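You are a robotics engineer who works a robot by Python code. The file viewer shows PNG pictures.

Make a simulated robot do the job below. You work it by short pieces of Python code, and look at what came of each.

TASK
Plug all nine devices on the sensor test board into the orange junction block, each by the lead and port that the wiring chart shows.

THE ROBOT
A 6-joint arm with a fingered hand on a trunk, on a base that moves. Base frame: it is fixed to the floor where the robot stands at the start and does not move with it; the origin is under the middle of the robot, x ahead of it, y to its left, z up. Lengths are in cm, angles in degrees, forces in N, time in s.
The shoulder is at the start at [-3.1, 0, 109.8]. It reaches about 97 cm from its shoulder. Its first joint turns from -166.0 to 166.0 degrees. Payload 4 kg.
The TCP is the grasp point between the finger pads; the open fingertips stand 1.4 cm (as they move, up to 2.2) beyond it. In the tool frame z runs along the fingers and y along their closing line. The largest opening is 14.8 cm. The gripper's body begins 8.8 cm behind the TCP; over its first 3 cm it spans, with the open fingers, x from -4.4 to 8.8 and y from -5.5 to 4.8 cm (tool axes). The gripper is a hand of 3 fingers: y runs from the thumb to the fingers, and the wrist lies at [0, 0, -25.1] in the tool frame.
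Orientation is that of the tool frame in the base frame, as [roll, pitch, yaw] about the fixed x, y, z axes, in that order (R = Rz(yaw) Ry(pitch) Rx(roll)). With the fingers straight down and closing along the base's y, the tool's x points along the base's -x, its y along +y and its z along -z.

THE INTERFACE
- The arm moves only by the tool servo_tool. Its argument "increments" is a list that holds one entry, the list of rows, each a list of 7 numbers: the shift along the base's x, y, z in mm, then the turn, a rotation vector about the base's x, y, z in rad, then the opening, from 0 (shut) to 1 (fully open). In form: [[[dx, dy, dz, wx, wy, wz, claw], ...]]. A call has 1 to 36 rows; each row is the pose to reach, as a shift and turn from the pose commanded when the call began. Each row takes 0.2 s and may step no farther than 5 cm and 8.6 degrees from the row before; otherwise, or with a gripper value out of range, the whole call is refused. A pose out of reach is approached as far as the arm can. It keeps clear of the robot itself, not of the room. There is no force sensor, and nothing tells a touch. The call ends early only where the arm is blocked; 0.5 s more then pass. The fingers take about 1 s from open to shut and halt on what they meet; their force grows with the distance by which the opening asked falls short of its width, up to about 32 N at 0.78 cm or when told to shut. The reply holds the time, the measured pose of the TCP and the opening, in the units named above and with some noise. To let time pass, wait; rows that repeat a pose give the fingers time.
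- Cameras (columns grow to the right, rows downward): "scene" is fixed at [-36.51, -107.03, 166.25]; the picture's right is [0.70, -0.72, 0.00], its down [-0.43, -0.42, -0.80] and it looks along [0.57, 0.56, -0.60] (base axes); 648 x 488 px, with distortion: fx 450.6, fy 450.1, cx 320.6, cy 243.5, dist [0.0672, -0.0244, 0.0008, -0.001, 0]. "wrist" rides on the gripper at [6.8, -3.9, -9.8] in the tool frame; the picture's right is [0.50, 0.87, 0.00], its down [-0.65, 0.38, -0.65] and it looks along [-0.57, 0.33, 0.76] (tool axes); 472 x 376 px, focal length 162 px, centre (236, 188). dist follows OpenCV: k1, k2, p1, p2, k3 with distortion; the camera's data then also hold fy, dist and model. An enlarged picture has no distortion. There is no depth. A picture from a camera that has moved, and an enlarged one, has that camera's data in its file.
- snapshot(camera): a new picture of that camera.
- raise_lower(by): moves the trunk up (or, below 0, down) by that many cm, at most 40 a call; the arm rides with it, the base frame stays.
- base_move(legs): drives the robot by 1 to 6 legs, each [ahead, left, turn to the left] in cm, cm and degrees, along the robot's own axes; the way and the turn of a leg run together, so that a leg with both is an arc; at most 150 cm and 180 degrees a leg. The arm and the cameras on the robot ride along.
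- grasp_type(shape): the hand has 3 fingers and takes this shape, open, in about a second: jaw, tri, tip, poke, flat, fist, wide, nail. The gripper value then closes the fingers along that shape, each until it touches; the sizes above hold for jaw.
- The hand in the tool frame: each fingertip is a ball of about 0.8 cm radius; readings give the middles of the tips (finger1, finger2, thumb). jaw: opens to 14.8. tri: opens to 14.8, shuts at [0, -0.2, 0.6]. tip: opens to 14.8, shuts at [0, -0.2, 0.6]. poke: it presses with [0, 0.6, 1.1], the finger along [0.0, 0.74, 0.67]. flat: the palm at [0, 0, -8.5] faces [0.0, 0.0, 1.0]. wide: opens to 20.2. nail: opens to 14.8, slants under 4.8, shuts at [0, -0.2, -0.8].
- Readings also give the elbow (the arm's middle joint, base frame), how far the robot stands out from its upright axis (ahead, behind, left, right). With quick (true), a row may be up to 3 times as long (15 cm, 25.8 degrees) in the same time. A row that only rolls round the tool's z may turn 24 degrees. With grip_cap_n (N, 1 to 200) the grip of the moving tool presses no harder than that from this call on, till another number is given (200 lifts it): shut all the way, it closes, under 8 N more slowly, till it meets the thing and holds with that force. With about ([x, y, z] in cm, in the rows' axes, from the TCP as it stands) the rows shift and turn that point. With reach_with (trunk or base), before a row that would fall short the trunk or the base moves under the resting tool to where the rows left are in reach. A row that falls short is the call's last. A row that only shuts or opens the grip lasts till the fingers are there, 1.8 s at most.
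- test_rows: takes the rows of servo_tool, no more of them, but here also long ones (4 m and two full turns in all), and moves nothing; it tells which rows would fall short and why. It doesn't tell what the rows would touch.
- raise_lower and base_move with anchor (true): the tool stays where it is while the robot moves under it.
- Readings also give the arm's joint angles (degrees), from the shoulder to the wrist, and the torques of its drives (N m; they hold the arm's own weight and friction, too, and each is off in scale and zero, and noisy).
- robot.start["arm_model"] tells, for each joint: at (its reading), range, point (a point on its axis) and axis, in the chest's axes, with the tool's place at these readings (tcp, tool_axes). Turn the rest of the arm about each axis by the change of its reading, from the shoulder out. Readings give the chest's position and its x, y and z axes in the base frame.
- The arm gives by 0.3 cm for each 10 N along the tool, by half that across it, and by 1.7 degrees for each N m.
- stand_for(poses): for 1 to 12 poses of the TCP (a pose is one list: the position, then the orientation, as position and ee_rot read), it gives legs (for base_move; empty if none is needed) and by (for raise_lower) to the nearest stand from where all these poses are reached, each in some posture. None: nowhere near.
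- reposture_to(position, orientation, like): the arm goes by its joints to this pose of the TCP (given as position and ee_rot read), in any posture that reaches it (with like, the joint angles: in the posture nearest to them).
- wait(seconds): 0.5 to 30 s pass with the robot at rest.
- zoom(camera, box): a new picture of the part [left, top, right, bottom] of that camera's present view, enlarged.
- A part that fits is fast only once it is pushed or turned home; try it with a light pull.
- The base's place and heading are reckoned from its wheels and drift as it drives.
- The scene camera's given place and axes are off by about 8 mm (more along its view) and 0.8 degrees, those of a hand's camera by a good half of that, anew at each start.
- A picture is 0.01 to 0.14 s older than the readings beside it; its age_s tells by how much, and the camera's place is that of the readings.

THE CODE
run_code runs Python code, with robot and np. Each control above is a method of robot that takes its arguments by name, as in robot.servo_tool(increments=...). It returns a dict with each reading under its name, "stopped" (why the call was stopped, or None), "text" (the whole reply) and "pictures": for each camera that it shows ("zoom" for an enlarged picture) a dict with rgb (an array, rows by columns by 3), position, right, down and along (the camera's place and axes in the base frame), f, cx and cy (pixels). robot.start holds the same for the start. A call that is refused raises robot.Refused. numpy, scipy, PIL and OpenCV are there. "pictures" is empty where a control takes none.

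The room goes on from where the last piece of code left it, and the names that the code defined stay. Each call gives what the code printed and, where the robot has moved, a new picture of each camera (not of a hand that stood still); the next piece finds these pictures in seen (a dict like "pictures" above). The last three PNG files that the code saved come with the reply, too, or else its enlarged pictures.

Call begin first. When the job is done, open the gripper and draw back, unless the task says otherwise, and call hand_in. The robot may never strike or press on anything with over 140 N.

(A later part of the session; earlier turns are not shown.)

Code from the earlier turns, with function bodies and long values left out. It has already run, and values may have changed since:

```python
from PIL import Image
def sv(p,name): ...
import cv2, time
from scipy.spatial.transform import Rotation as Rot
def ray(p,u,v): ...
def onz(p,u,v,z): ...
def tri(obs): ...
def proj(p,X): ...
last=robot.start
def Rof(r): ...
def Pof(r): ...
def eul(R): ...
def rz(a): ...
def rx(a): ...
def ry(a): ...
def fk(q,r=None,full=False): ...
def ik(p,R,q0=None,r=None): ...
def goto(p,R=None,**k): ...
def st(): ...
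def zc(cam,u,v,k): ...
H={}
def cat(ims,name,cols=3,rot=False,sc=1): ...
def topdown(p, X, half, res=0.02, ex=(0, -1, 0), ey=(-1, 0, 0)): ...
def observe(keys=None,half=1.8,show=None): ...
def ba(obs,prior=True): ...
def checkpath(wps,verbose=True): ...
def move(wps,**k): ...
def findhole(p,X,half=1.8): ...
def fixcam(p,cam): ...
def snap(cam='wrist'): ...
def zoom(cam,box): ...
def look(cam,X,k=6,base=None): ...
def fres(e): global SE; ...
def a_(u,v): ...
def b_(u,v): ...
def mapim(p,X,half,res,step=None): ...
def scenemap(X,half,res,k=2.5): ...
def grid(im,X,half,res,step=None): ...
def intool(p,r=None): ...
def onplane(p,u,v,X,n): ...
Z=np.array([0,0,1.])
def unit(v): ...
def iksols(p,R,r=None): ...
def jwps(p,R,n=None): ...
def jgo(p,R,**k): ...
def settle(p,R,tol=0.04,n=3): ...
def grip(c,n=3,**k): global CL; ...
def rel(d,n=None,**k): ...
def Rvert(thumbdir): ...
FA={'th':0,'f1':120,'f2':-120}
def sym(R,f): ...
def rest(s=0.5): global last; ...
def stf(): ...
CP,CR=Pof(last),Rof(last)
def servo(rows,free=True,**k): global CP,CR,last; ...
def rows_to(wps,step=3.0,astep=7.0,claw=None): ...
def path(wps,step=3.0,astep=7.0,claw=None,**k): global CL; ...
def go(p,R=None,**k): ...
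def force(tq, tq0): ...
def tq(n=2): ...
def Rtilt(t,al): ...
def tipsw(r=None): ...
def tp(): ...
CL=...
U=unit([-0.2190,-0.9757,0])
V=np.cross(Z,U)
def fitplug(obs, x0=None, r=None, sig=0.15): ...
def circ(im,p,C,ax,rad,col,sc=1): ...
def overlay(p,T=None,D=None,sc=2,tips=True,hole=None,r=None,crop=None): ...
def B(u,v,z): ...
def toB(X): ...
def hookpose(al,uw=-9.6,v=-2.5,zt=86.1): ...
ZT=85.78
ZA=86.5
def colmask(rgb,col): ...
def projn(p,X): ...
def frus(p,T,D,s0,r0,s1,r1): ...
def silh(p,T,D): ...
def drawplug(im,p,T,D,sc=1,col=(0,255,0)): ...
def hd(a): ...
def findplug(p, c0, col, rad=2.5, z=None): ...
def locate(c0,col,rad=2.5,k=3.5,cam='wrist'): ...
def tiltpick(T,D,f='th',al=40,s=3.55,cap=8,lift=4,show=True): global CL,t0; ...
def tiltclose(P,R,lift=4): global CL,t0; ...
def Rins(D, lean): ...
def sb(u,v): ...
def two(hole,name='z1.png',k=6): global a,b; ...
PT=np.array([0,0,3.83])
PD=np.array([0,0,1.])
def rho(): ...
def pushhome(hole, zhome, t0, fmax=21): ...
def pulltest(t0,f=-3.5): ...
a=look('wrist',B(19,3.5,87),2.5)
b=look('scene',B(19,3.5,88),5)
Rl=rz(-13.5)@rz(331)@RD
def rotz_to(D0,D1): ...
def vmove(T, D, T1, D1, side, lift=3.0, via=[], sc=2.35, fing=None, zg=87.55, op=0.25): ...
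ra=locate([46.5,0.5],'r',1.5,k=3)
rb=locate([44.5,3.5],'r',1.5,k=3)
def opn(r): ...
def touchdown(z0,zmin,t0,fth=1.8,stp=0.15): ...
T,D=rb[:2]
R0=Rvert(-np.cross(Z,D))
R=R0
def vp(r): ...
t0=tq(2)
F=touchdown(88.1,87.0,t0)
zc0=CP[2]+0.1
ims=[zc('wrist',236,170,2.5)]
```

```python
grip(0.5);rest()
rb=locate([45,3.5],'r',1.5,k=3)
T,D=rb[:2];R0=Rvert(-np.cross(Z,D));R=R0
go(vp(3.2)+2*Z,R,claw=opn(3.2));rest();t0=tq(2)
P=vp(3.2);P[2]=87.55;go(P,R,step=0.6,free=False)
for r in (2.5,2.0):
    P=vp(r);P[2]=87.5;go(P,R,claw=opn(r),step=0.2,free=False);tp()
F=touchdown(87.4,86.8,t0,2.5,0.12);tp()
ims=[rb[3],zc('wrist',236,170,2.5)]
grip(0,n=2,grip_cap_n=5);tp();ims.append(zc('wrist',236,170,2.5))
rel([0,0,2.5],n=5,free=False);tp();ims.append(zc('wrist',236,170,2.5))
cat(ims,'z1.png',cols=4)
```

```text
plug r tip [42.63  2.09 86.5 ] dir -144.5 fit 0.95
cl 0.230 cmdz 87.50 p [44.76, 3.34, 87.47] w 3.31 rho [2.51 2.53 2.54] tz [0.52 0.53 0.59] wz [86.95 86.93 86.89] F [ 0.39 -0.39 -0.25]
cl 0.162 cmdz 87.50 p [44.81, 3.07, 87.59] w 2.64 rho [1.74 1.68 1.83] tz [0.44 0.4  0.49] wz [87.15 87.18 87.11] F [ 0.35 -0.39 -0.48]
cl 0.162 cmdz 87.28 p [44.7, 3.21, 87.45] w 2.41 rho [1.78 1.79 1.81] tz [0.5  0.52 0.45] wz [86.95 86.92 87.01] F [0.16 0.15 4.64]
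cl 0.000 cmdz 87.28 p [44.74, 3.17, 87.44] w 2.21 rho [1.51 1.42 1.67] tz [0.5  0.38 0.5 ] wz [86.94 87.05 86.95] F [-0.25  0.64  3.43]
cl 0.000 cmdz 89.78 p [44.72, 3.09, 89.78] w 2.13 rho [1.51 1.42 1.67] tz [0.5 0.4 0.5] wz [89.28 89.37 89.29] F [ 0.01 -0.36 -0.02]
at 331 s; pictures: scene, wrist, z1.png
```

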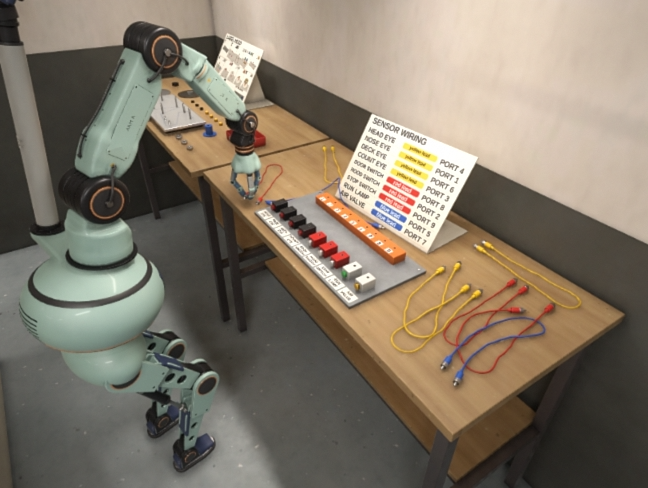

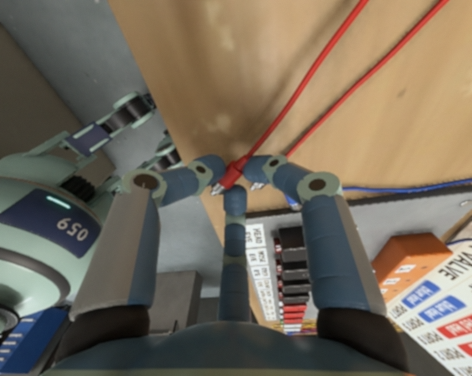

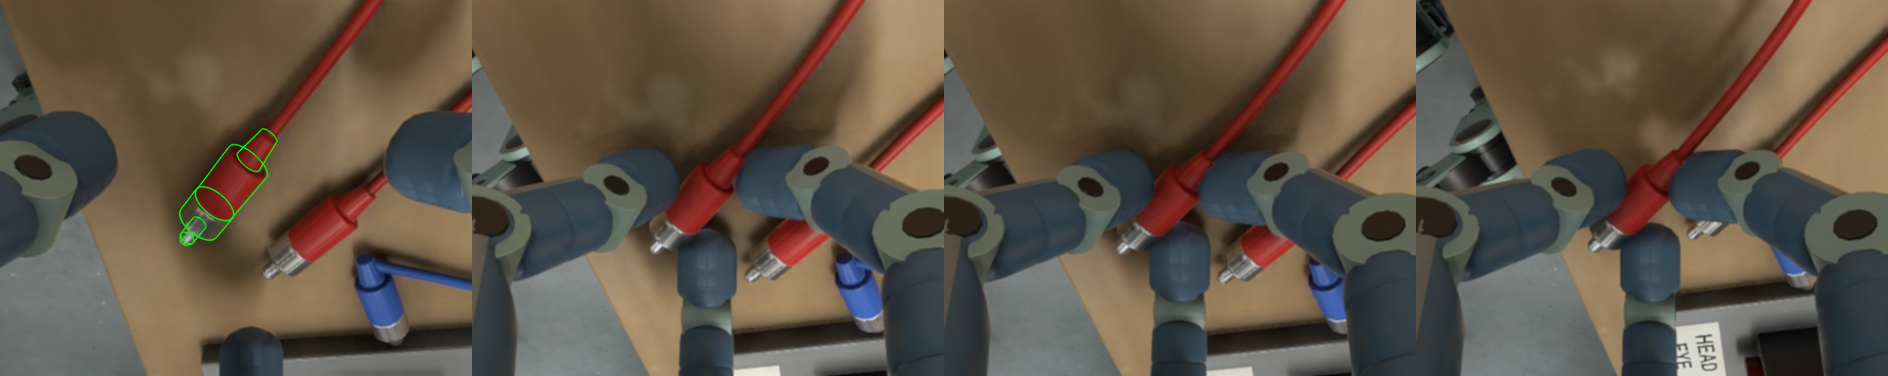

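```python
def vpick(T,D,side,f=None,r0=3.2,lift=2.5,D1=None,sc=2.35):
    global t0,HELD
    R0=Rvert(side*np.cross(Z,D))
    def vp(r,z): return np.r_[(T-sc*D+(1.35-0.5*r)*R0[:,1])[:2],z]
    dy=0 if D1 is None else np.degrees(np.arctan2(np.cross(D,D1)[2],D[:2]@D1[:2]));best=None
    for ff in ([f] if f else FA):
        q=iksols(vp(2,87.5),sym(R0,ff))
        if q is None or abs(q[6]-dy)>160: continue
        c=max(abs(q[6]),abs(q[6]-dy))*0.5+0.5*abs(q[6]-last['joint angles'][6])
        if best is None or c<best[0]: best=(c,ff)
    assert best,'no ik'
    R=sym(R0,best[1]);dz=T[2]-ZA
    jgo(vp(r0,93+dz),R,claw=opn(r0),grip_cap_n=5);go(vp(r0,89.5+dz),R);rest();t0=tq(2)
    go(vp(r0,87.6+dz),R,step=0.6,free=False)
    for r in (2.5,2.0): go(vp(r,87.5+dz),R,claw=opn(r),step=0.2,free=False)
    F=touchdown(87.4+dz,87.0+dz,t0,2.5,0.12);zc_=Pof(last)[2]
    grip(0,n=2,grip_cap_n=5);r1=rho();rel([0,0,lift],n=5,free=False)
    print('vpick',best[1],'z %.2f F %.1f'%(zc_,F[2]),r1,rho(),'w',last['grip_width'])
    HELD=dict(T=R.T@(T-vp(2,87.45+dz)),D=R.T@D)
    return rho().max()>1.15
def vplace(T1,D1,via=[],h=2.5,z=ZA):
    D1=unit(np.r_[D1[:2],0]);Q=rotz_to(CR@HELD['D'],D1);R=CR.copy();R1=Q@R;P1=np.array([T1[0],T1[1],z+0.1])-R1@HELD['T']
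    n=len(via)+1;w=Rot.from_matrix(Q).as_rotvec()
    move([(np.array(v,float),Rot.from_rotvec(w*(i+1)/n).as_matrix()@R) for i,v in enumerate(via)]+[(P1+h*Z,R1)],step=2,astep=6)
    go(P1,R1,step=0.8,free=False);print(' place',rho());grip(0.2,n=3);rel([0,0,5],n=4)
HELD=dict(T=R.T@(T-np.r_[vp(2)[:2],87.45]),D=R.T@D)
vplace([48.5,11],hd(np.radians(-108)))
go([48,3,95],claw=0.6);rest()
ra=locate([46.5,0.5],'r',1.5,k=3)
if vpick(ra[0],ra[1],side=-1,D1=hd(np.radians(-108))): vplace([57,3],hd(np.radians(-108)))
go([52,2,98],claw=0.8);rest()
Image.fromarray(scenemap([62,3,ZT+0.3],27,0.07,k=4)).save('z2.png')
```

```text
place [1.44 1.42 1.67]
plug r tip [44.66 -0.27 86.5 ] dir -150.7 fit 0.94
vpick th z 87.47 F 5.5 [1.42 1.47 1.66] [1.56 1.47 1.52] w 2.0
 place [0.79 0.73 0.59]
at 358 s; pictures: scene, wrist, z2.png
```

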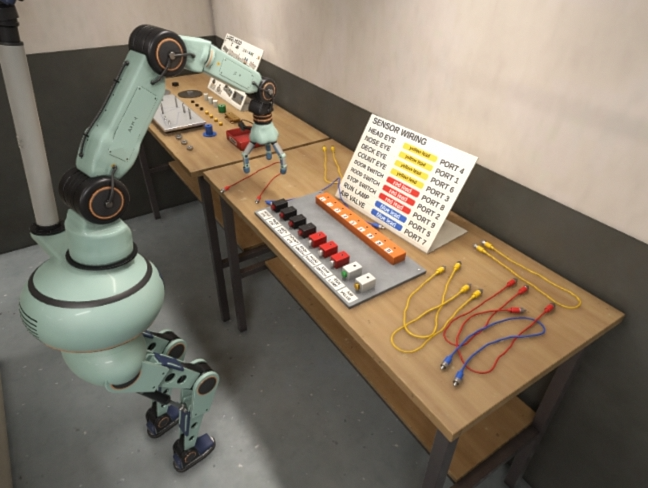

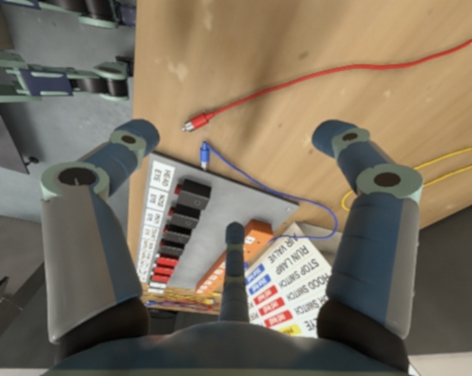

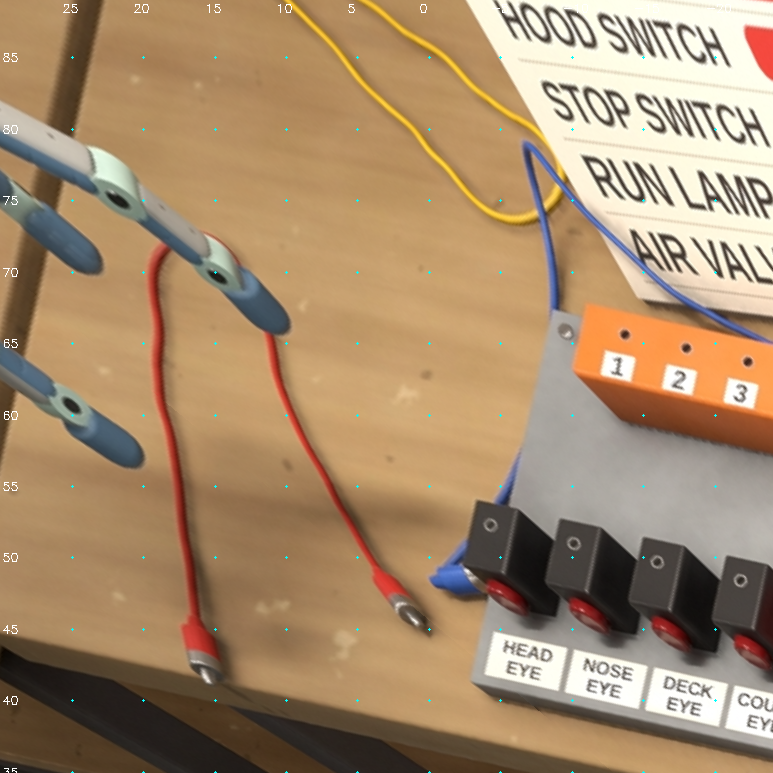

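```python
ra=locate([47,2],'r',2,k=3)
if vpick(ra[0],ra[1],side=-1,lift=0.4): vplace([44.5,6.5],hd(np.radians(-165)),h=0.2)
go([52,2,98],claw=0.8);rest()
r1=locate([48.5,-3],'b',2,k=3);ra=locate([47,7],'r',3,k=3)
cat([r1[3],ra[3],look('scene',[46,5,87])],'z1.png')
```

```text
plug r tip [45.14  0.33 86.5 ] dir -142.0 fit 0.93
vpick th z 87.44 F 5.0 [1.54 1.46 1.78] [1.54 1.34 1.8 ] w 1.96
 place [1.6  1.53 1.64]
plug b tip [48.74 -5.35 86.5 ] dir -85.7 fit 0.77
plug r tip [44.23  6.4  86.5 ] dir -163.6 fit 0.95
at 377 s; pictures: scene, wrist, z1.png
```

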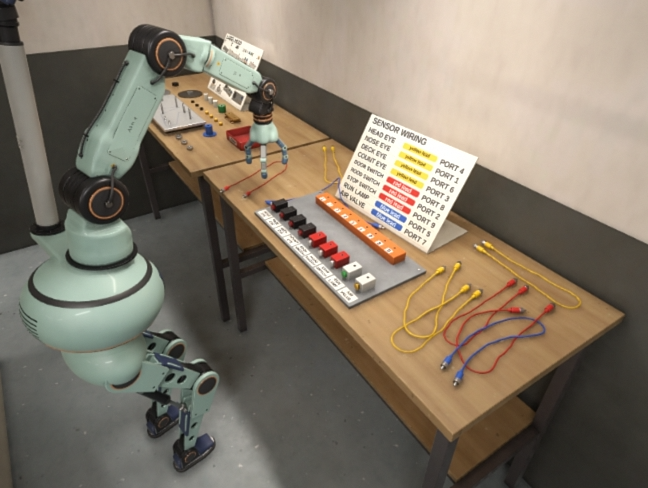

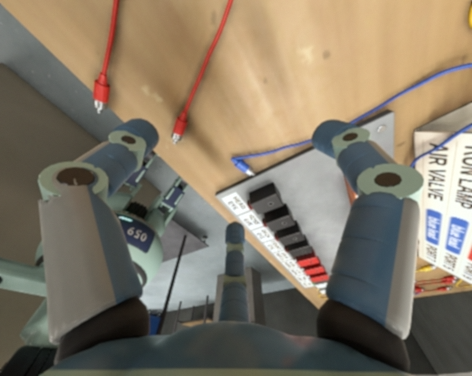

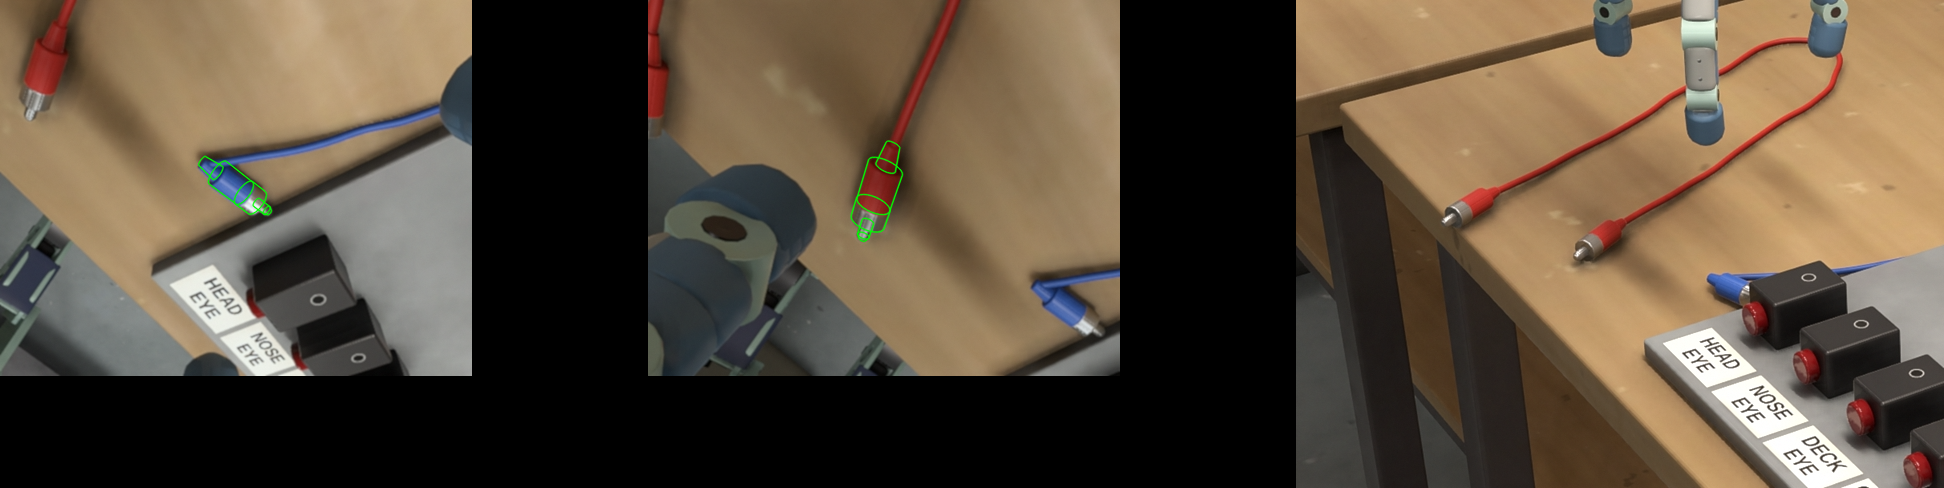

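```python
PT0=np.array([0.05,-1.65,3.5]);PD0=unit([0,-.65,.76])
def leanv(a): return rz(a)@(-V)    # a>0 turns the lean toward +U (right)
print(leanv(30)@U)
T,D=ra[:2]
for f in FA: print(f,iksols(T-3.55*D+0.85*Z,sym(Rtilt(D,40),f)))
for k in ['p1','p2','p5','p9','d1','d4','d6','d9']:
    for a_l in (-30,0,30):
        Ri=Rins(PD0,leanv(a_l));print(k,a_l,iksols(H[k]-Ri@PT0,Ri),end=' | ')
    print()
```

```text
0.4999999999999999
th None
f1 None
f2 None
p1 -30 [  7.28  29.63   0.   101.23 -75.62  21.94 103.67] | p1 0 [  17.34   27.37    0.    106.47  120.07    5.71 -121.89] | p1 30 [  26.69   31.92    0.     98.31   74.97   31.26 -106.18] | 
p2 -30 [ 12.05  29.49   0.   101.73 -77.4   18.36 102.22] | p2 0 [  22.26   28.14    0.    105.4   104.11    8.91 -109.24] | p2 30 [  31.09   33.55    0.     95.65   72.11   34.8  -106.13] | 
p5 -30 [ 26.15  31.68   0.    98.68 -70.57   8.24  85.79] | p5 0 [ 35.98  33.     0.    97.59  81.19  19.01 -95.16] | p5 30 [  42.89   40.97    0.     82.71   63.3    45.67 -103.82] | 
p9 -30 [ 42.46  40.51   0.    83.54  25.78   9.65 -21.15] | p9 0 [ 50.6   45.37   0.    75.45  61.58  33.44 -82.99] | p9 30 [ 55.12  59.4    0.    47.77  52.27  63.84 -94.07] | 
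d1 -30 [ -3.91  16.63   0.   127.58 -96.78  28.87 136.09] | d1 0 None | d1 30 [  22.94   16.39    0.    129.41  105.16   28.67 -137.59] | 
d4 -30 [  22.57   16.28    0.    129.56 -139.33   16.07  158.34] | d4 0 [  36.51   17.53    0.    129.14  122.77   22.99 -139.84] | d4 30 [  45.77   24.26    0.    117.41   80.05   41.96 -129.55] | 
d6 -30 None | d6 0 [  50.5    24.43    0.    118.15   97.81   29.22 -124.8 ] | d6 30 [  56.65   32.78    0.    102.72   68.12   50.55 -124.13] | 
d9 -30 [  56.49   32.55    0.    103.12   95.08   14.46 -100.72] | d9 0 [  64.62   39.14    0.     91.94   72.07   39.97 -106.26] | d9 30 [  67.77   51.11    0.     68.35   55.11   66.01 -112.56] |
at 377 s; pictures: none, as the robot has not moved
```

```python
for al in (40,45):
  for hdg in (-164,-150,-135,-120):
    R_=Rtilt(hd(np.radians(hdg)),al);print(al,hdg,ik(T-3.55*D+0.85*Z,R_,[-10,50,0,60,-10,100,0]))
print({k:last[k] for k in ('chest position','chest axes','stands out','trunk travel left (down, up)')})
for p,R_ in [(T-3.55*D+0.85*Z,Rtilt(D,40)),(np.array([67,-83,87.5]),Rvert(U)),(np.array([76,-66,87.5]),Rvert(U)),(np.array([74,-6,87.5]),Rvert(U)),(np.array([94,14,87.5]),Rvert(U))]:
    print(robot.stand_for(poses=[list(map(float,p))+list(map(float,eul(R_)))])['text'])
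```

```text
40 -164 (array([-10.47,  68.3 ,   0.  ,  37.49,  -5.94, 115.3 ,  -4.95]), np.float64(0.003043328343486704))
40 -150 (array([-14.23,  65.8 ,   0.  ,  43.1 , -14.57, 111.09, -14.05]), np.float64(0.0063334335171134236))
40 -135 (array([-18.11,  61.65,   0.  ,  52.42, -23.  , 103.82, -21.82]), np.float64(0.005302031094173607))
40 -120 (array([-21.74,  56.84,   0.  ,  63.37, -30.99,  94.99, -27.46]), np.float64(0.0007906771209542055))
45 -164 (array([-10.39,  62.44,   0.  ,  47.17,  -5.41, 106.51,  -4.47]), np.float64(0.004246468329203501))
45 -150 (array([-13.94,  60.67,   0.  ,  51.19, -13.3 , 103.29, -13.22]), np.float64(0.0014939137790493408))
45 -135 (array([-17.6 ,  57.4 ,   0.  ,  58.59, -21.3 ,  97.21, -21.18]), np.float64(0.004766981590044944))
45 -120 (array([-21.  ,  53.3 ,   0.  ,  67.9 , -29.07,  89.37, -27.43]), np.float64(0.000679259193904668))
{'chest position': [-6.05, -0.11, 110.14], 'chest axes': [[0.988, 0.0, -0.1546], [0.0, 1.0, 0.0], [0.1546, 0.0, 0.988]], 'stands out': [60.1, 29.3, 36.4, 26.0], 'trunk travel left (down, up)': [-24.9, 6.8]}
legs: [[15.0, 0.0, 0.0]]
by: 0.0
legs: [[30.0, -45.0, 0.0]]
by: -10.0
legs: [[30.0, -45.0, 0.0]]
by: -10.0
legs: [[22.5, 0.0, 0.0]]
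by: 0.0
legs: [[37.5, 0.0, 0.0]]
by: -10.0
at 377 s; pictures: scene, wrist
```

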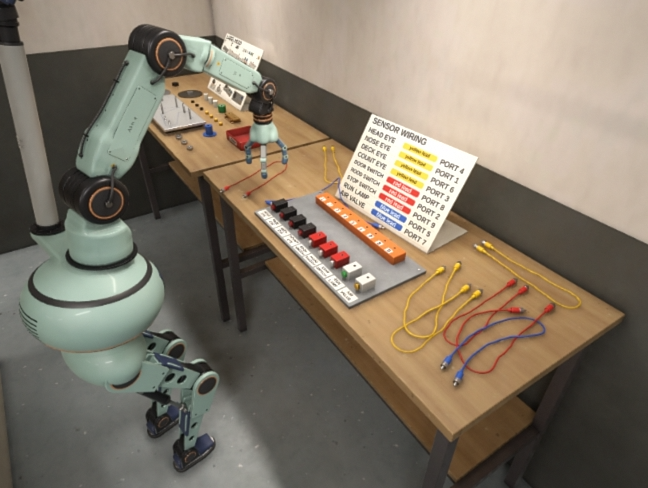

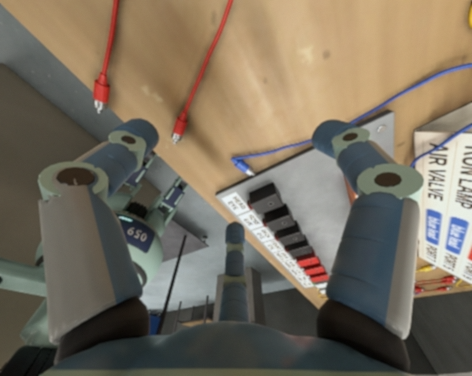

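```python
def tpick(T,D,col,f='th',al=40,cap=8,lift=4,s=3.55,refine=True):
    global t0,CL,PICK
    def pose(T,D): P=T-s*D;P[2]=87.35+(T[2]-ZA);return P,sym(Rtilt(D,al),f)
    P,R=pose(T,D);assert iksols(P,R) is not None,'no ik'
    jgo(P+[0,0,7],R,claw=0.2,grip_cap_n=cap);go(P+[0,0,2.6],R);rest()
    r=locate(T-2.8*D,col,1.0,4)
    if refine and np.linalg.norm(r[0]-2.8*r[1]-T+2.8*D)<0.8 and r[1]@D>0.97:
        T,D=(r[0]*0.7+T*0.3),unit(r[1]+D);P,R=pose(T,D)
    go(P+[0,0,1.0],R,step=0.7);t0=tq(2)
    grip(0.15,n=2);rel([0,0,P[2]+0.3-CP[2]],free=False);F0=force(tq(1),t0)
    for c_,dz in [(0.125,.15),(0.10,.05),(0.06,0)]:
        CL=c_;servo([[0,0,(P[2]+dz-CP[2])*10,0,0,0,CL]]*2,free=False)
    F=force(tq(1),t0);z=Pof(last)[2];r1=rho()
    rel([0,0,lift],n=6,free=False);print('tpick z %.2f F %.1f %.1f'%(z,F0[2],F[2]),r1,rho(),'w',last['grip_width'])
    PICK=dict(f=f,D=D,im=r[3])
    return held()
def held(): return np.sort(rho())[1]>1.02
def views(hole=None,name='z1.png',k=5,extra=[],model=False):
    # fixed wrist zoom (x2) and scene crop (x4) around the held plug
    global a,b,OFF,VR
    VR=last;a=zc('wrist',236,176,k);C=Pof(last)+Rof(last)@np.array([0,-.4,2.]);b=look('scene',C)
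    u,v=proj(b,C)*4;h=300;OFF=np.array([int(min(max(u,h),648*4-h))-h,int(min(max(v,h),488*4-h))-h])
    m=(PT,PD) if model else (None,None)
    cat([overlay(a,*m,tips=False,hole=hole)[40:640,170:770],overlay(b,*m,sc=4,tips=False,hole=hole,crop=(C,h))]+extra,name)
def click(wt,wr,st_=None,sr=None):
    # pixel places in the picture of views(): pin's round end (centre) and the sleeve's end, wrist then scene
    global PT,PD
    w=lambda p:((p[0]+170+.5)/2-.5,(p[1]+40+.5)/2-.5);s=lambda p:tuple((np.array([p[0]-600,p[1]])+OFF+.5)/4-.5)
    o=[(a,.25,*w(wt)),(a,4.7,*w(wr))]
    if st_: o.append((b,.25,*s(st_)))
    if sr: o.append((b,4.7,*s(sr)))
    PT,PD=fitplug(o,r=VR)
def hover(k,lean=30,h=2.0,via=[]):
    global Ri,LEAN
    LEAN=lean;Ri=Rins(PD,leanv(lean));Pi=H[k]+h*Z-Ri@PT
    for p,R in via: jgo(p,R,astep=6,step=2.5);print(' via',rho())
    jgo(Pi+3*Z,Ri,astep=6,step=2.5);go(Pi,Ri,step=1.2);rest();print('hover',rho(),last['joint angles'])
PT,PD=PT0.copy(),PD0.copy()
if tpick(T,D,'r',al=43):
    hover('p2',via=[([50,2,97],Rvert(leanv(15)))])
    views(H['p2'],extra=[PICK['im']])
```

```text
Traceback (most recent call last):
  File "code53", line 40, in <module>
    if tpick(T,D,'r',al=43):
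       ~~~~~^^^^^^^^^^^^^^^
  File "code53", line 6, in tpick
    jgo(P+[0,0,7],R,claw=0.2,grip_cap_n=cap);go(P+[0,0,2.6],R);rest()
    ~~~^^^^^^^^^^^^^^^^^^^^^^^^^^^^^^^^^^^^^
  File "code16", line 19, in jgo
    def jgo(p,R,**k): return move(jwps(np.array(p,float),R),**k)
                                  ~~~~^^^^^^^^^^^^^^^^^^^^^
  File "code16", line 16, in jwps
    assert q1 is not None,'no ik'
           ^^^^^^^^^^^^^^
AssertionError: no ik
at 377 s; pictures: none, as the robot has not moved
```

```python
def tpick(T,D,col,f='th',al=40,cap=8,lift=4,s=3.55,refine=True):
    global t0,CL,PICK
    def pose(T,D,da=0): P=T-s*D;P[2]=87.35+(T[2]-ZA);return P,sym(Rtilt(D,al+da),f)
    P,R=pose(T,D);assert iksols(P,R) is not None,'no ik'
    st_=1 if iksols(P+7*Z,R) is None else 0
    jgo(P+[0,0,7],pose(T,D,14*st_)[1],claw=0.2,grip_cap_n=cap);go(P+[0,0,2.6],pose(T,D,3*st_)[1]);rest()
    r=locate(T-2.8*D,col,1.0,4)
    if refine and np.linalg.norm(r[0]-2.8*r[1]-T+2.8*D)<0.8 and r[1]@D>0.97:
        T,D=(r[0]*0.7+T*0.3),unit(r[1]+D);P,R=pose(T,D)
    go(P+[0,0,1.0],R,step=0.7);t0=tq(2)
    grip(0.15,n=2);rel([0,0,P[2]+0.3-CP[2]],free=False);F0=force(tq(1),t0)
    for c_,dz in [(0.125,.15),(0.10,.05),(0.06,0)]:
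        CL=c_;servo([[0,0,(P[2]+dz-CP[2])*10,0,0,0,CL]]*2,free=False)
    F=force(tq(1),t0);z=Pof(last)[2];r1=rho()
    move([(P+1.2*Z,R),(P+lift*Z,pose(T,D,10*st_)[1])],step=0.7,astep=3,free=False);print('tpick z %.2f F %.1f %.1f'%(z,F0[2],F[2]),r1,rho(),'w',last['grip_width'])
    PICK=dict(f=f,D=D,im=r[3])
    return held()
if tpick(T,D,'r',al=43):
    hover('p2',via=[([50,2,97],Rvert(leanv(15)))])
    views(H['p2'],extra=[PICK['im']])
```

```text
plug r tip [44.01  6.45 86.5 ] dir -164.0 fit 0.77
tpick z 87.38 F 5.2 5.9 [1.31 1.14 1.04] [1.29 1.3  0.89] w 1.35
 via [1.29 1.3  0.76]
hover [1.31 1.32 0.72] [31.3, 31.7, 0.0, 95.5, 69.6, 35.4, -103.2]
at 397 s; pictures: scene, wrist, z1.png
```

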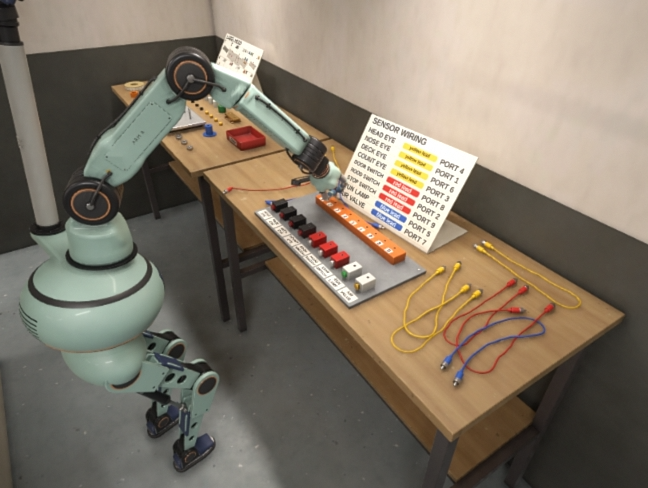

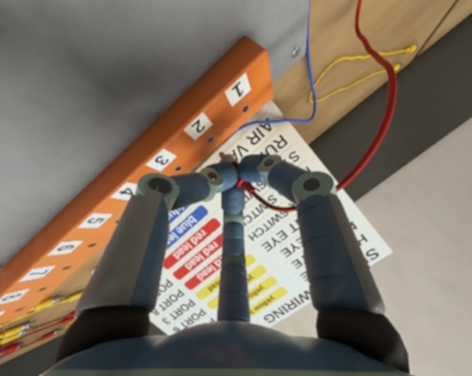

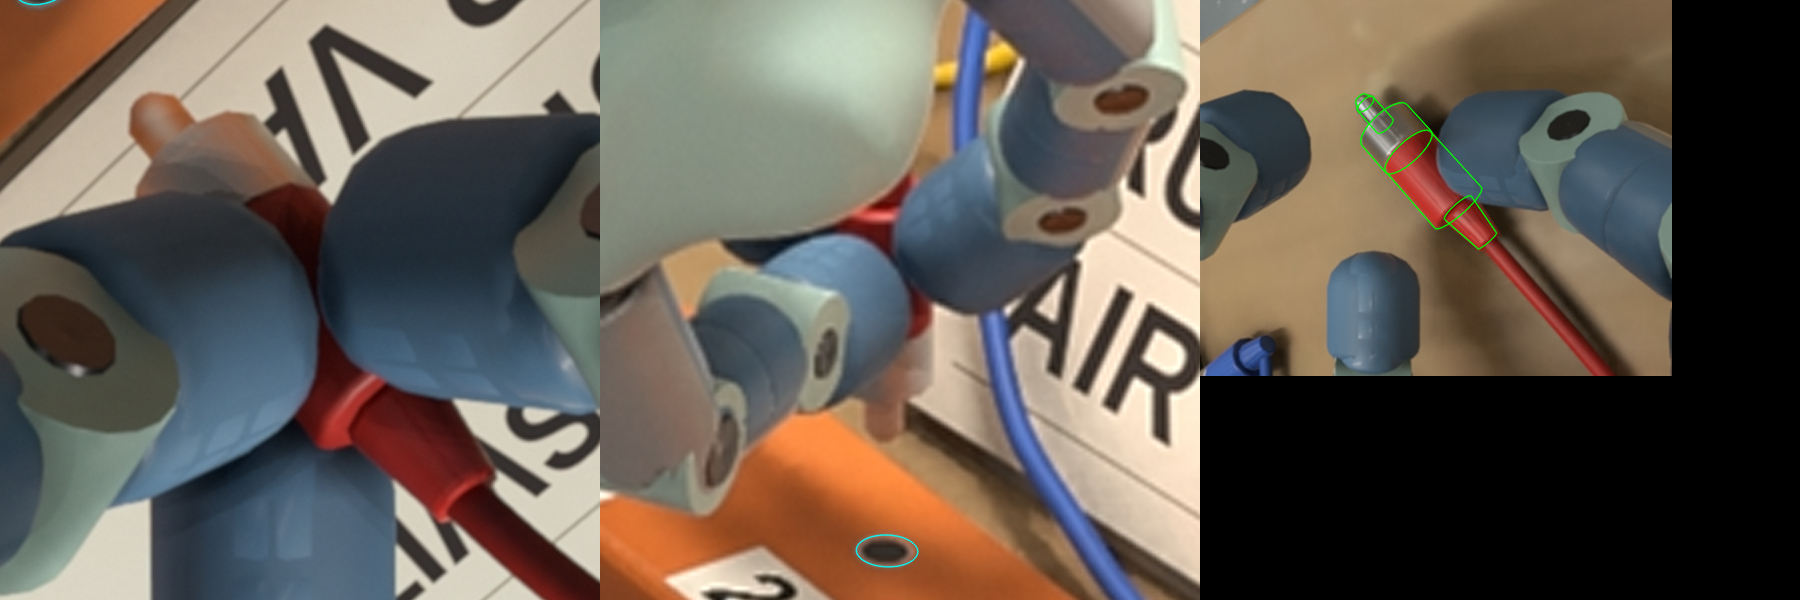

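```python
def stand(k,fth=1.7,dmax=-0.36,dxy=(0,0)):
    global Ri,t0
    Ri=Rins(PD,leanv(LEAN));hole=H[k]+dxy[0]*U+dxy[1]*V
    def pp(h): return hole+h*Z-Ri@PT
    go(pp(1.3),Ri,astep=3,step=1);go(pp(0.45),Ri,step=0.5);rest();t0=tq(3)
    err=(pp(0.45)-0.5*(Pof(last)+fk(last['joint angles'])[0]+[0,0,0.07]))*0.5
    log=[]
    for h in (0.15,0.0,-0.12,-0.24,-0.36,-0.48):
        if h<dmax-1e-6: break
        go(pp(h)+err*[1,1,0],Ri,free=False);F=force(tq(3),t0);log.append('%.2f(%.2f)/%.1f'%(h,(Pof(last)+Rof(last)@PT-hole)[2],F[2]))
        if F[2]>fth or not held(): break
    print('stand',' '.join(log),'F',F,rho())
    return F
click((159,122),(466,494),(885,424))
F=stand('p2');views(H['p2'],model=True)
```

```text
tip [ 0.11 -1.79  3.65] axis [-0.04 -0.64  0.77] alpha 39.9 s3 [0.23 0.13 1.35] off [-0.07  0.03] cost 0.4
stand 0.15(0.19)/-0.5 0.00(-0.12)/0.3 -0.12(-0.18)/1.5 -0.24(-0.18)/1.6 -0.36(-0.20)/2.7 F [0.55 0.14 2.68] [1.12 1.14 0.51]
at 408 s; pictures: scene, wrist, z1.png
```

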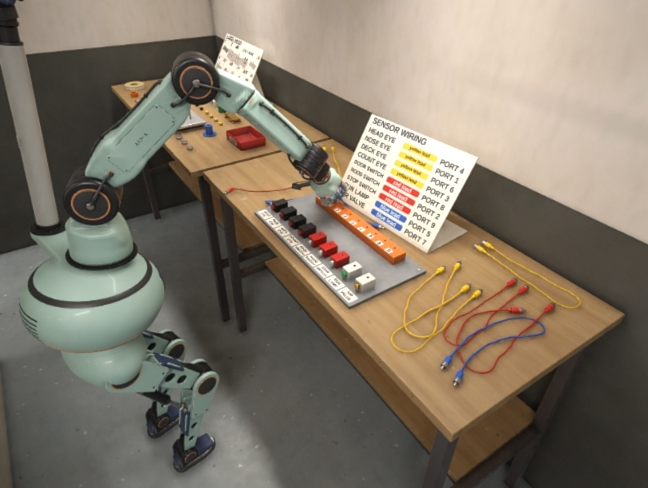

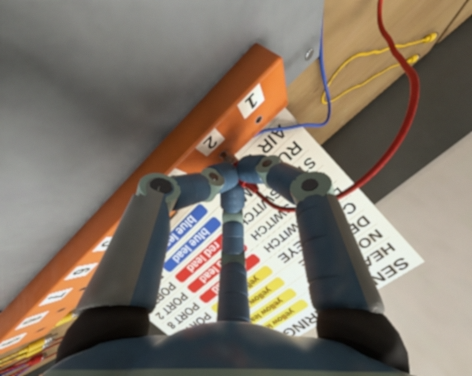

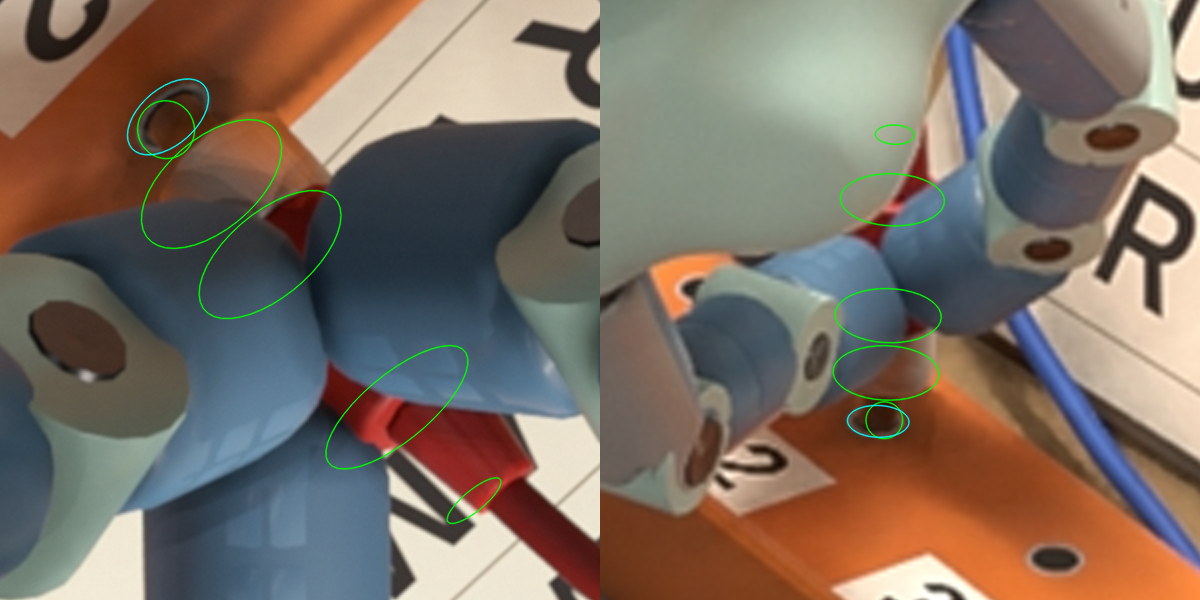

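```python
def upright(k,az=0,r=2.3,zt=5.3):
    global CL,Rv
    hole=H[k];n=-leanv(LEAN);Rv=Rvert(leanv(az))
    CL=opn(1.9);servo([[0,0,0,0,0,0,CL],[0,0,2,0,0,0,CL],[0,0,5,0,0,0,CL]],free=False)
    g=np.array([0,0,1.0]);R0=CR.copy();G0=CP+R0@g;w=Rot.from_matrix(Rv@R0.T).as_rotvec();G1=hole+(zt-1.0)*Z+0.35*n
    wps=[]
    for s in np.linspace(0,1,8)[1:]:
        R=Rot.from_rotvec(w*s).as_matrix()@R0;G=G0+(G1-G0)*min(1,1.6*s)+0.25*n*np.sin(np.pi*s);wps.append((G-R@g,R))
    move(wps,claw=opn(r),astep=8);rest()
def views2(k,name='z1.png',extra=[]):
    hole=H[k];a=zc('wrist',236,180,4);b=look('scene',hole+3*Z)
    ims=[overlay(a,sc=1,tips=False,hole=hole),overlay(b,sc=2,tips=False,crop=(hole+3*Z,188))]
    if name: cat(extra+ims,name,cols=4)
    return ims
upright('p2');views2('p2');
```

```text
at 412 s; pictures: scene, wrist, z1.png
```

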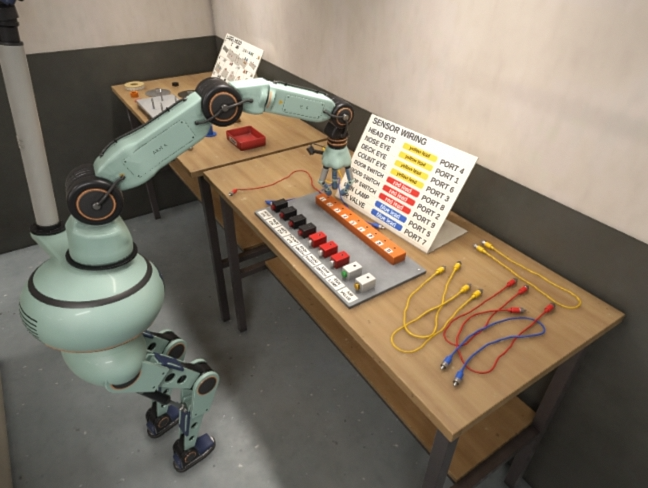

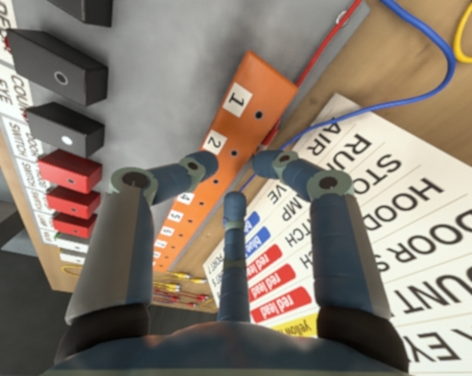

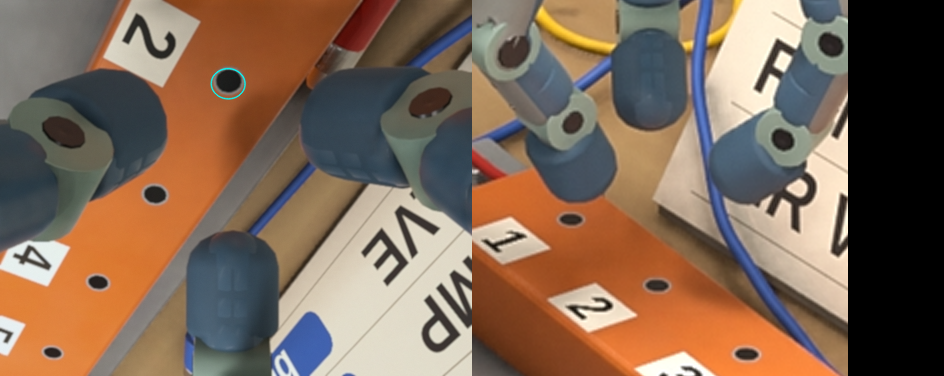

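```python
go(CP+5*Z-3*V);jgo([42,6,98],Rl,claw=0.8);rest()
ra=locate([46,13],'r',4,k=3)
c=np.array([41,-3.6,86.85]);w=look('wrist',c,3)
cat([ra[3],mapim(w,c,4,0.02)],'z1.png')
Image.fromarray(scenemap([58,3,ZT+0.3],27,0.08,k=4)).save('z2.png')
```

```text
plug r tip [41.62 10.97 86.5 ] dir -161.4 fit 0.94
at 416 s; pictures: scene, wrist, z1.png, z2.png
```

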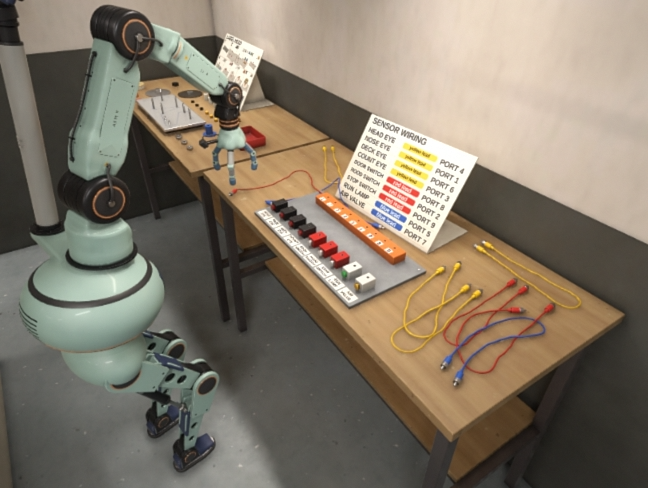

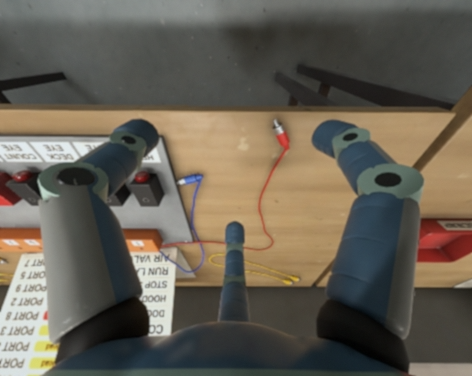

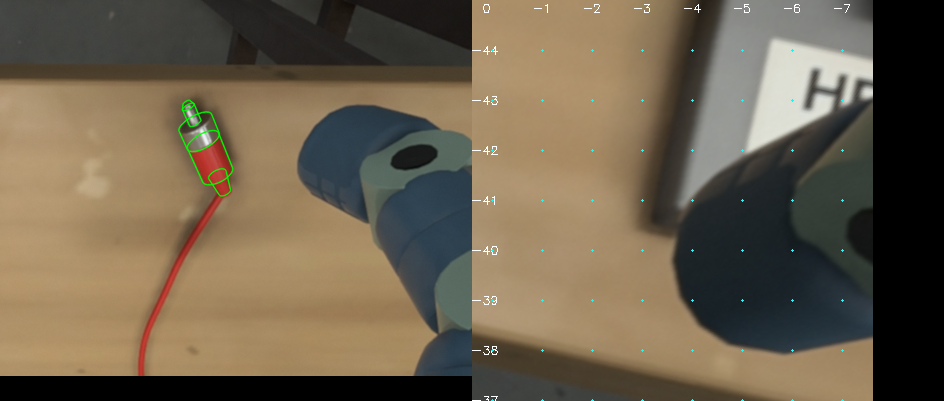

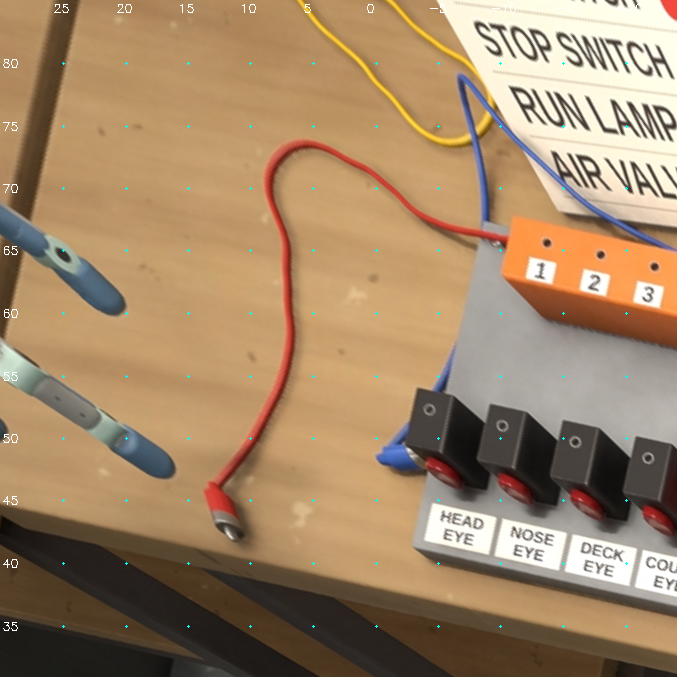

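```python
def Rflat(PD,D):
    # tool frame that lays the held axis along the level direction D, finger pair underneath
    n=unit(np.array([0,0,1.])-PD[2]*PD);D=unit(np.r_[D[:2],0])
    return np.array([D,-Z,np.cross(D,-Z)]).T@np.array([PD,n,np.cross(PD,n)])
PT0=np.array([0.08,-1.75,3.58]);PD0=unit([0,-.645,.765]);PT,PD=PT0.copy(),PD0.copy()
CORN={'L':(B(-9.7,-22.95,86.85),unit(U+V))}
ok=tpick(ra[0],ra[1],'r',al=42)
C,Dc=CORN['L'];Rc=Rflat(PD,Dc);Pc=C+3.0*Dc+0.7*Z-Rc@PT
if ok:
    jgo(Pc+4*Z,Rc,astep=5,step=2);go(Pc+0.8*Z,Rc,step=1);rest();print(rho())
    views(C,extra=[overlay(look('wrist',C,3),sc=1,tips=False,hole=C)],model=True)
```

```text
plug r tip [41.62 10.71 86.5 ] dir -158.5 fit 0.75
tpick z 87.53 F 5.5 3.4 [1.34 1.3  0.98] [1.34 1.41 0.98] w 1.52
[1.23 1.26 0.77]
at 435 s; pictures: scene, wrist, z1.png
```

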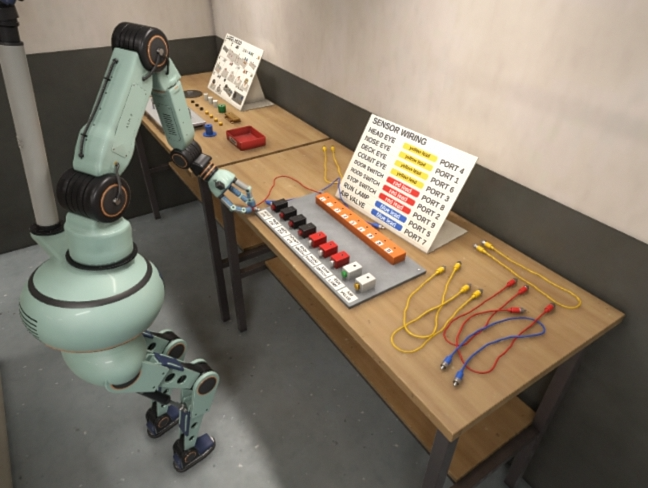

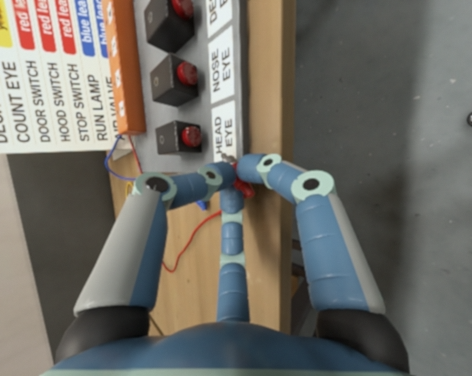

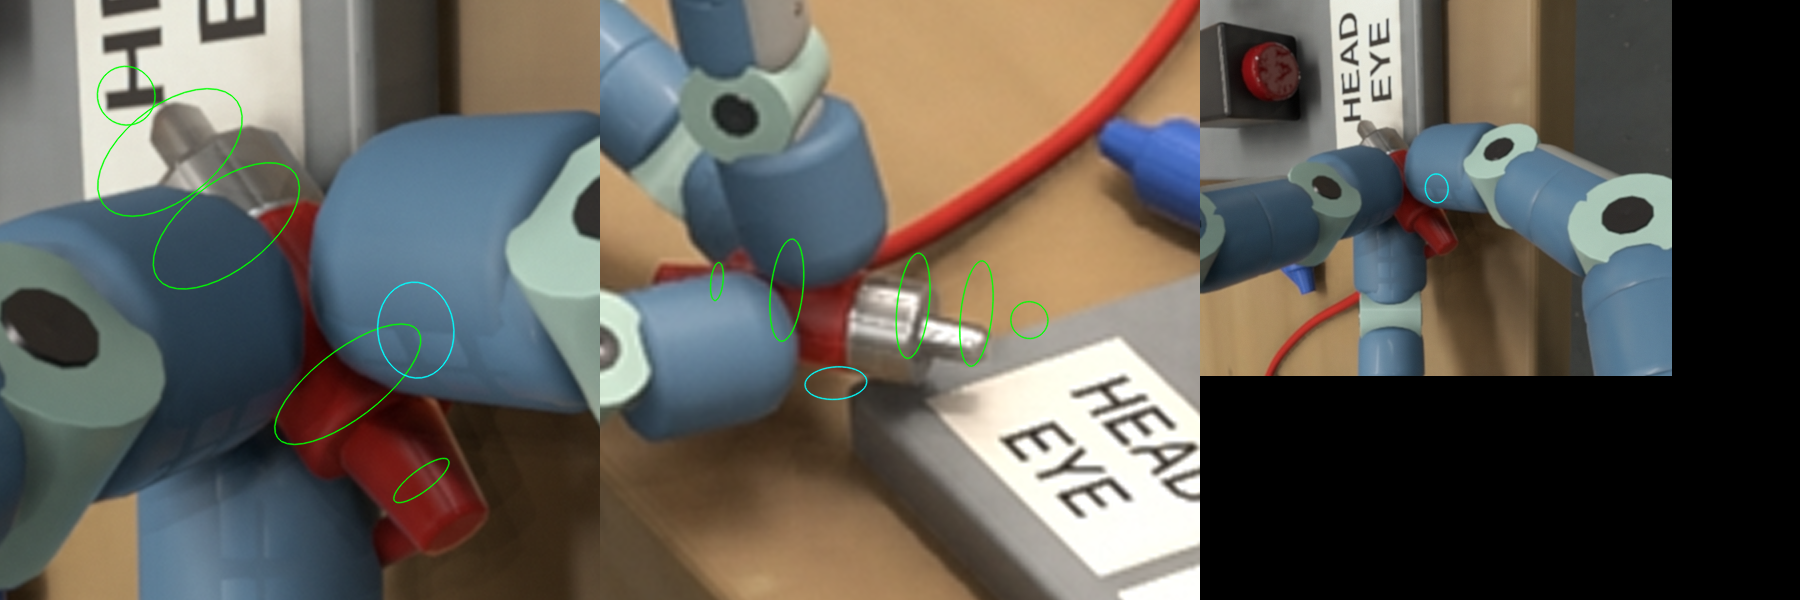

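```python
w=look('wrist',C,3)
print([toB(onz(w,u,v,86.85)) for u,v in [(232,20),(232,100),(20,178),(80,178)]])
print('scene corner',toB(onz(b,*((np.array([857-600,402])+OFF+.5)/4-.5),86.85)))
click((181,130),(457,522),(972,343),(658,283))
im=cv2.resize(w['rgb'],None,fx=2,fy=2,interpolation=cv2.INTER_CUBIC)
for z_,col in((86.85,(0,255,0)),(85.8,(255,0,255))):
    cv2.polylines(im,[(np.array([proj(w,B(u,v,z_)) for u,v in[(5,-22.95),(-9.7,-22.95),(-9.7,-5)]])*2).astype(np.int32)],False,col,1)
cat([im],'z1.png')
```

```text
[array([ -5.02, -22.93,  86.85]), array([ -7.19, -22.87,  86.85]), array([ -9.5 , -10.44,  86.85]), array([ -9.47, -15.17,  86.85])]
scene corner [ -9.09 -22.93  86.85]
tip [ 0.16 -1.21  3.33] axis [-0.02 -0.57  0.82] alpha 34.8 s3 [0.21 0.5  0.86] off [-0.24  0.16] cost 2.2
at 435 s; pictures: z1.png
```

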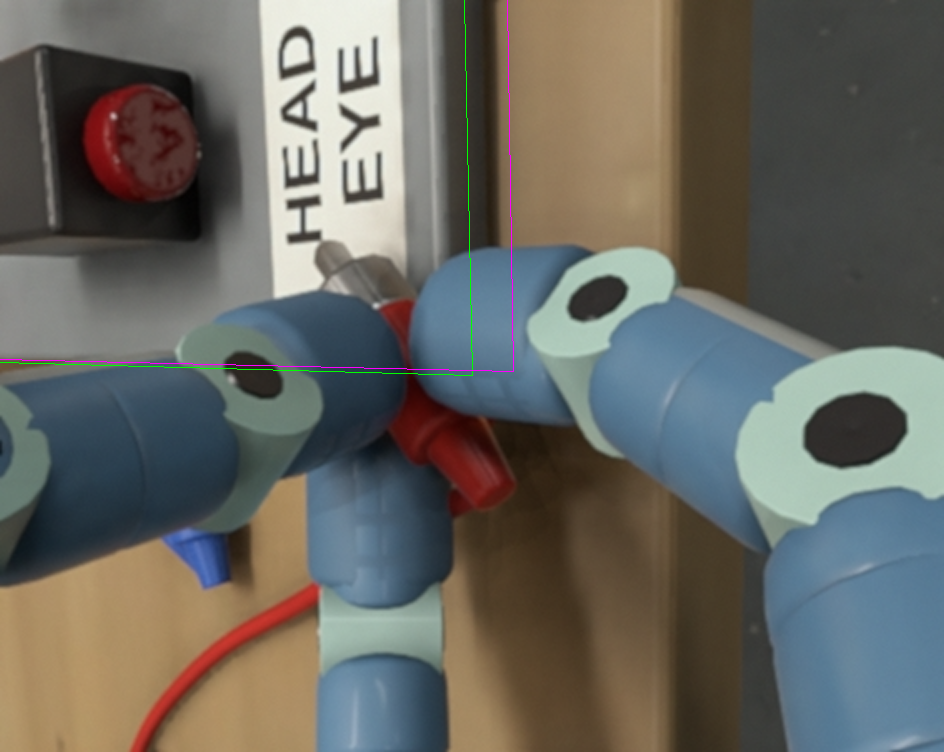

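```python
ZB=86.97;CORN={'L':(B(-9.4,-22.7,ZB),unit(U+V))}
C,Dc=CORN['L'];Rc=Rflat(PD,Dc);Pc=C+3.1*Dc+0.7*Z-Rc@PT
go(Pc+0.6*Z,Rc,astep=2,step=0.5);rest();t0=tq(3)
F=touchdown(Pc[2]+0.2,Pc[2]-0.4,t0,1.0,0.15);tp()
def pair(): return [zc('wrist',236,180,5),overlay(look('scene',C),sc=2,tips=False,crop=(C+Z,188))]
ims=pair()
grip(opn(1.8),n=2,grip_cap_n=6);tp();ims+=pair()
rel([0,0,-0.7],n=2,free=False);tp();ims+=pair()
cat(ims[0::2]+ims[1::2],'z1.png',cols=3)
```

```text
cl 0.060 cmdz 88.63 p [40.68, -3.85, 88.63] w 1.41 rho [1.23 1.25 0.77] tz [0.4  0.44 0.32] wz [88.16 88.18 89.08] F [ 0.26 -0.22  2.3 ]
cl 0.135 cmdz 88.63 p [40.69, -3.76, 88.63] w 2.12 rho [1.82 1.88 1.75] tz [0.63 0.61 0.59] wz [87.54 87.49 89.74] F [-0.11 -0.34  0.19]
cl 0.135 cmdz 87.93 p [40.73, -3.65, 88.05] w 2.08 rho [1.83 1.77 1.75] tz [0.58 0.43 0.59] wz [87.07 87.22 89.15] F [-0.71 -1.39  1.74]
at 443 s; pictures: scene, wrist, z1.png
```

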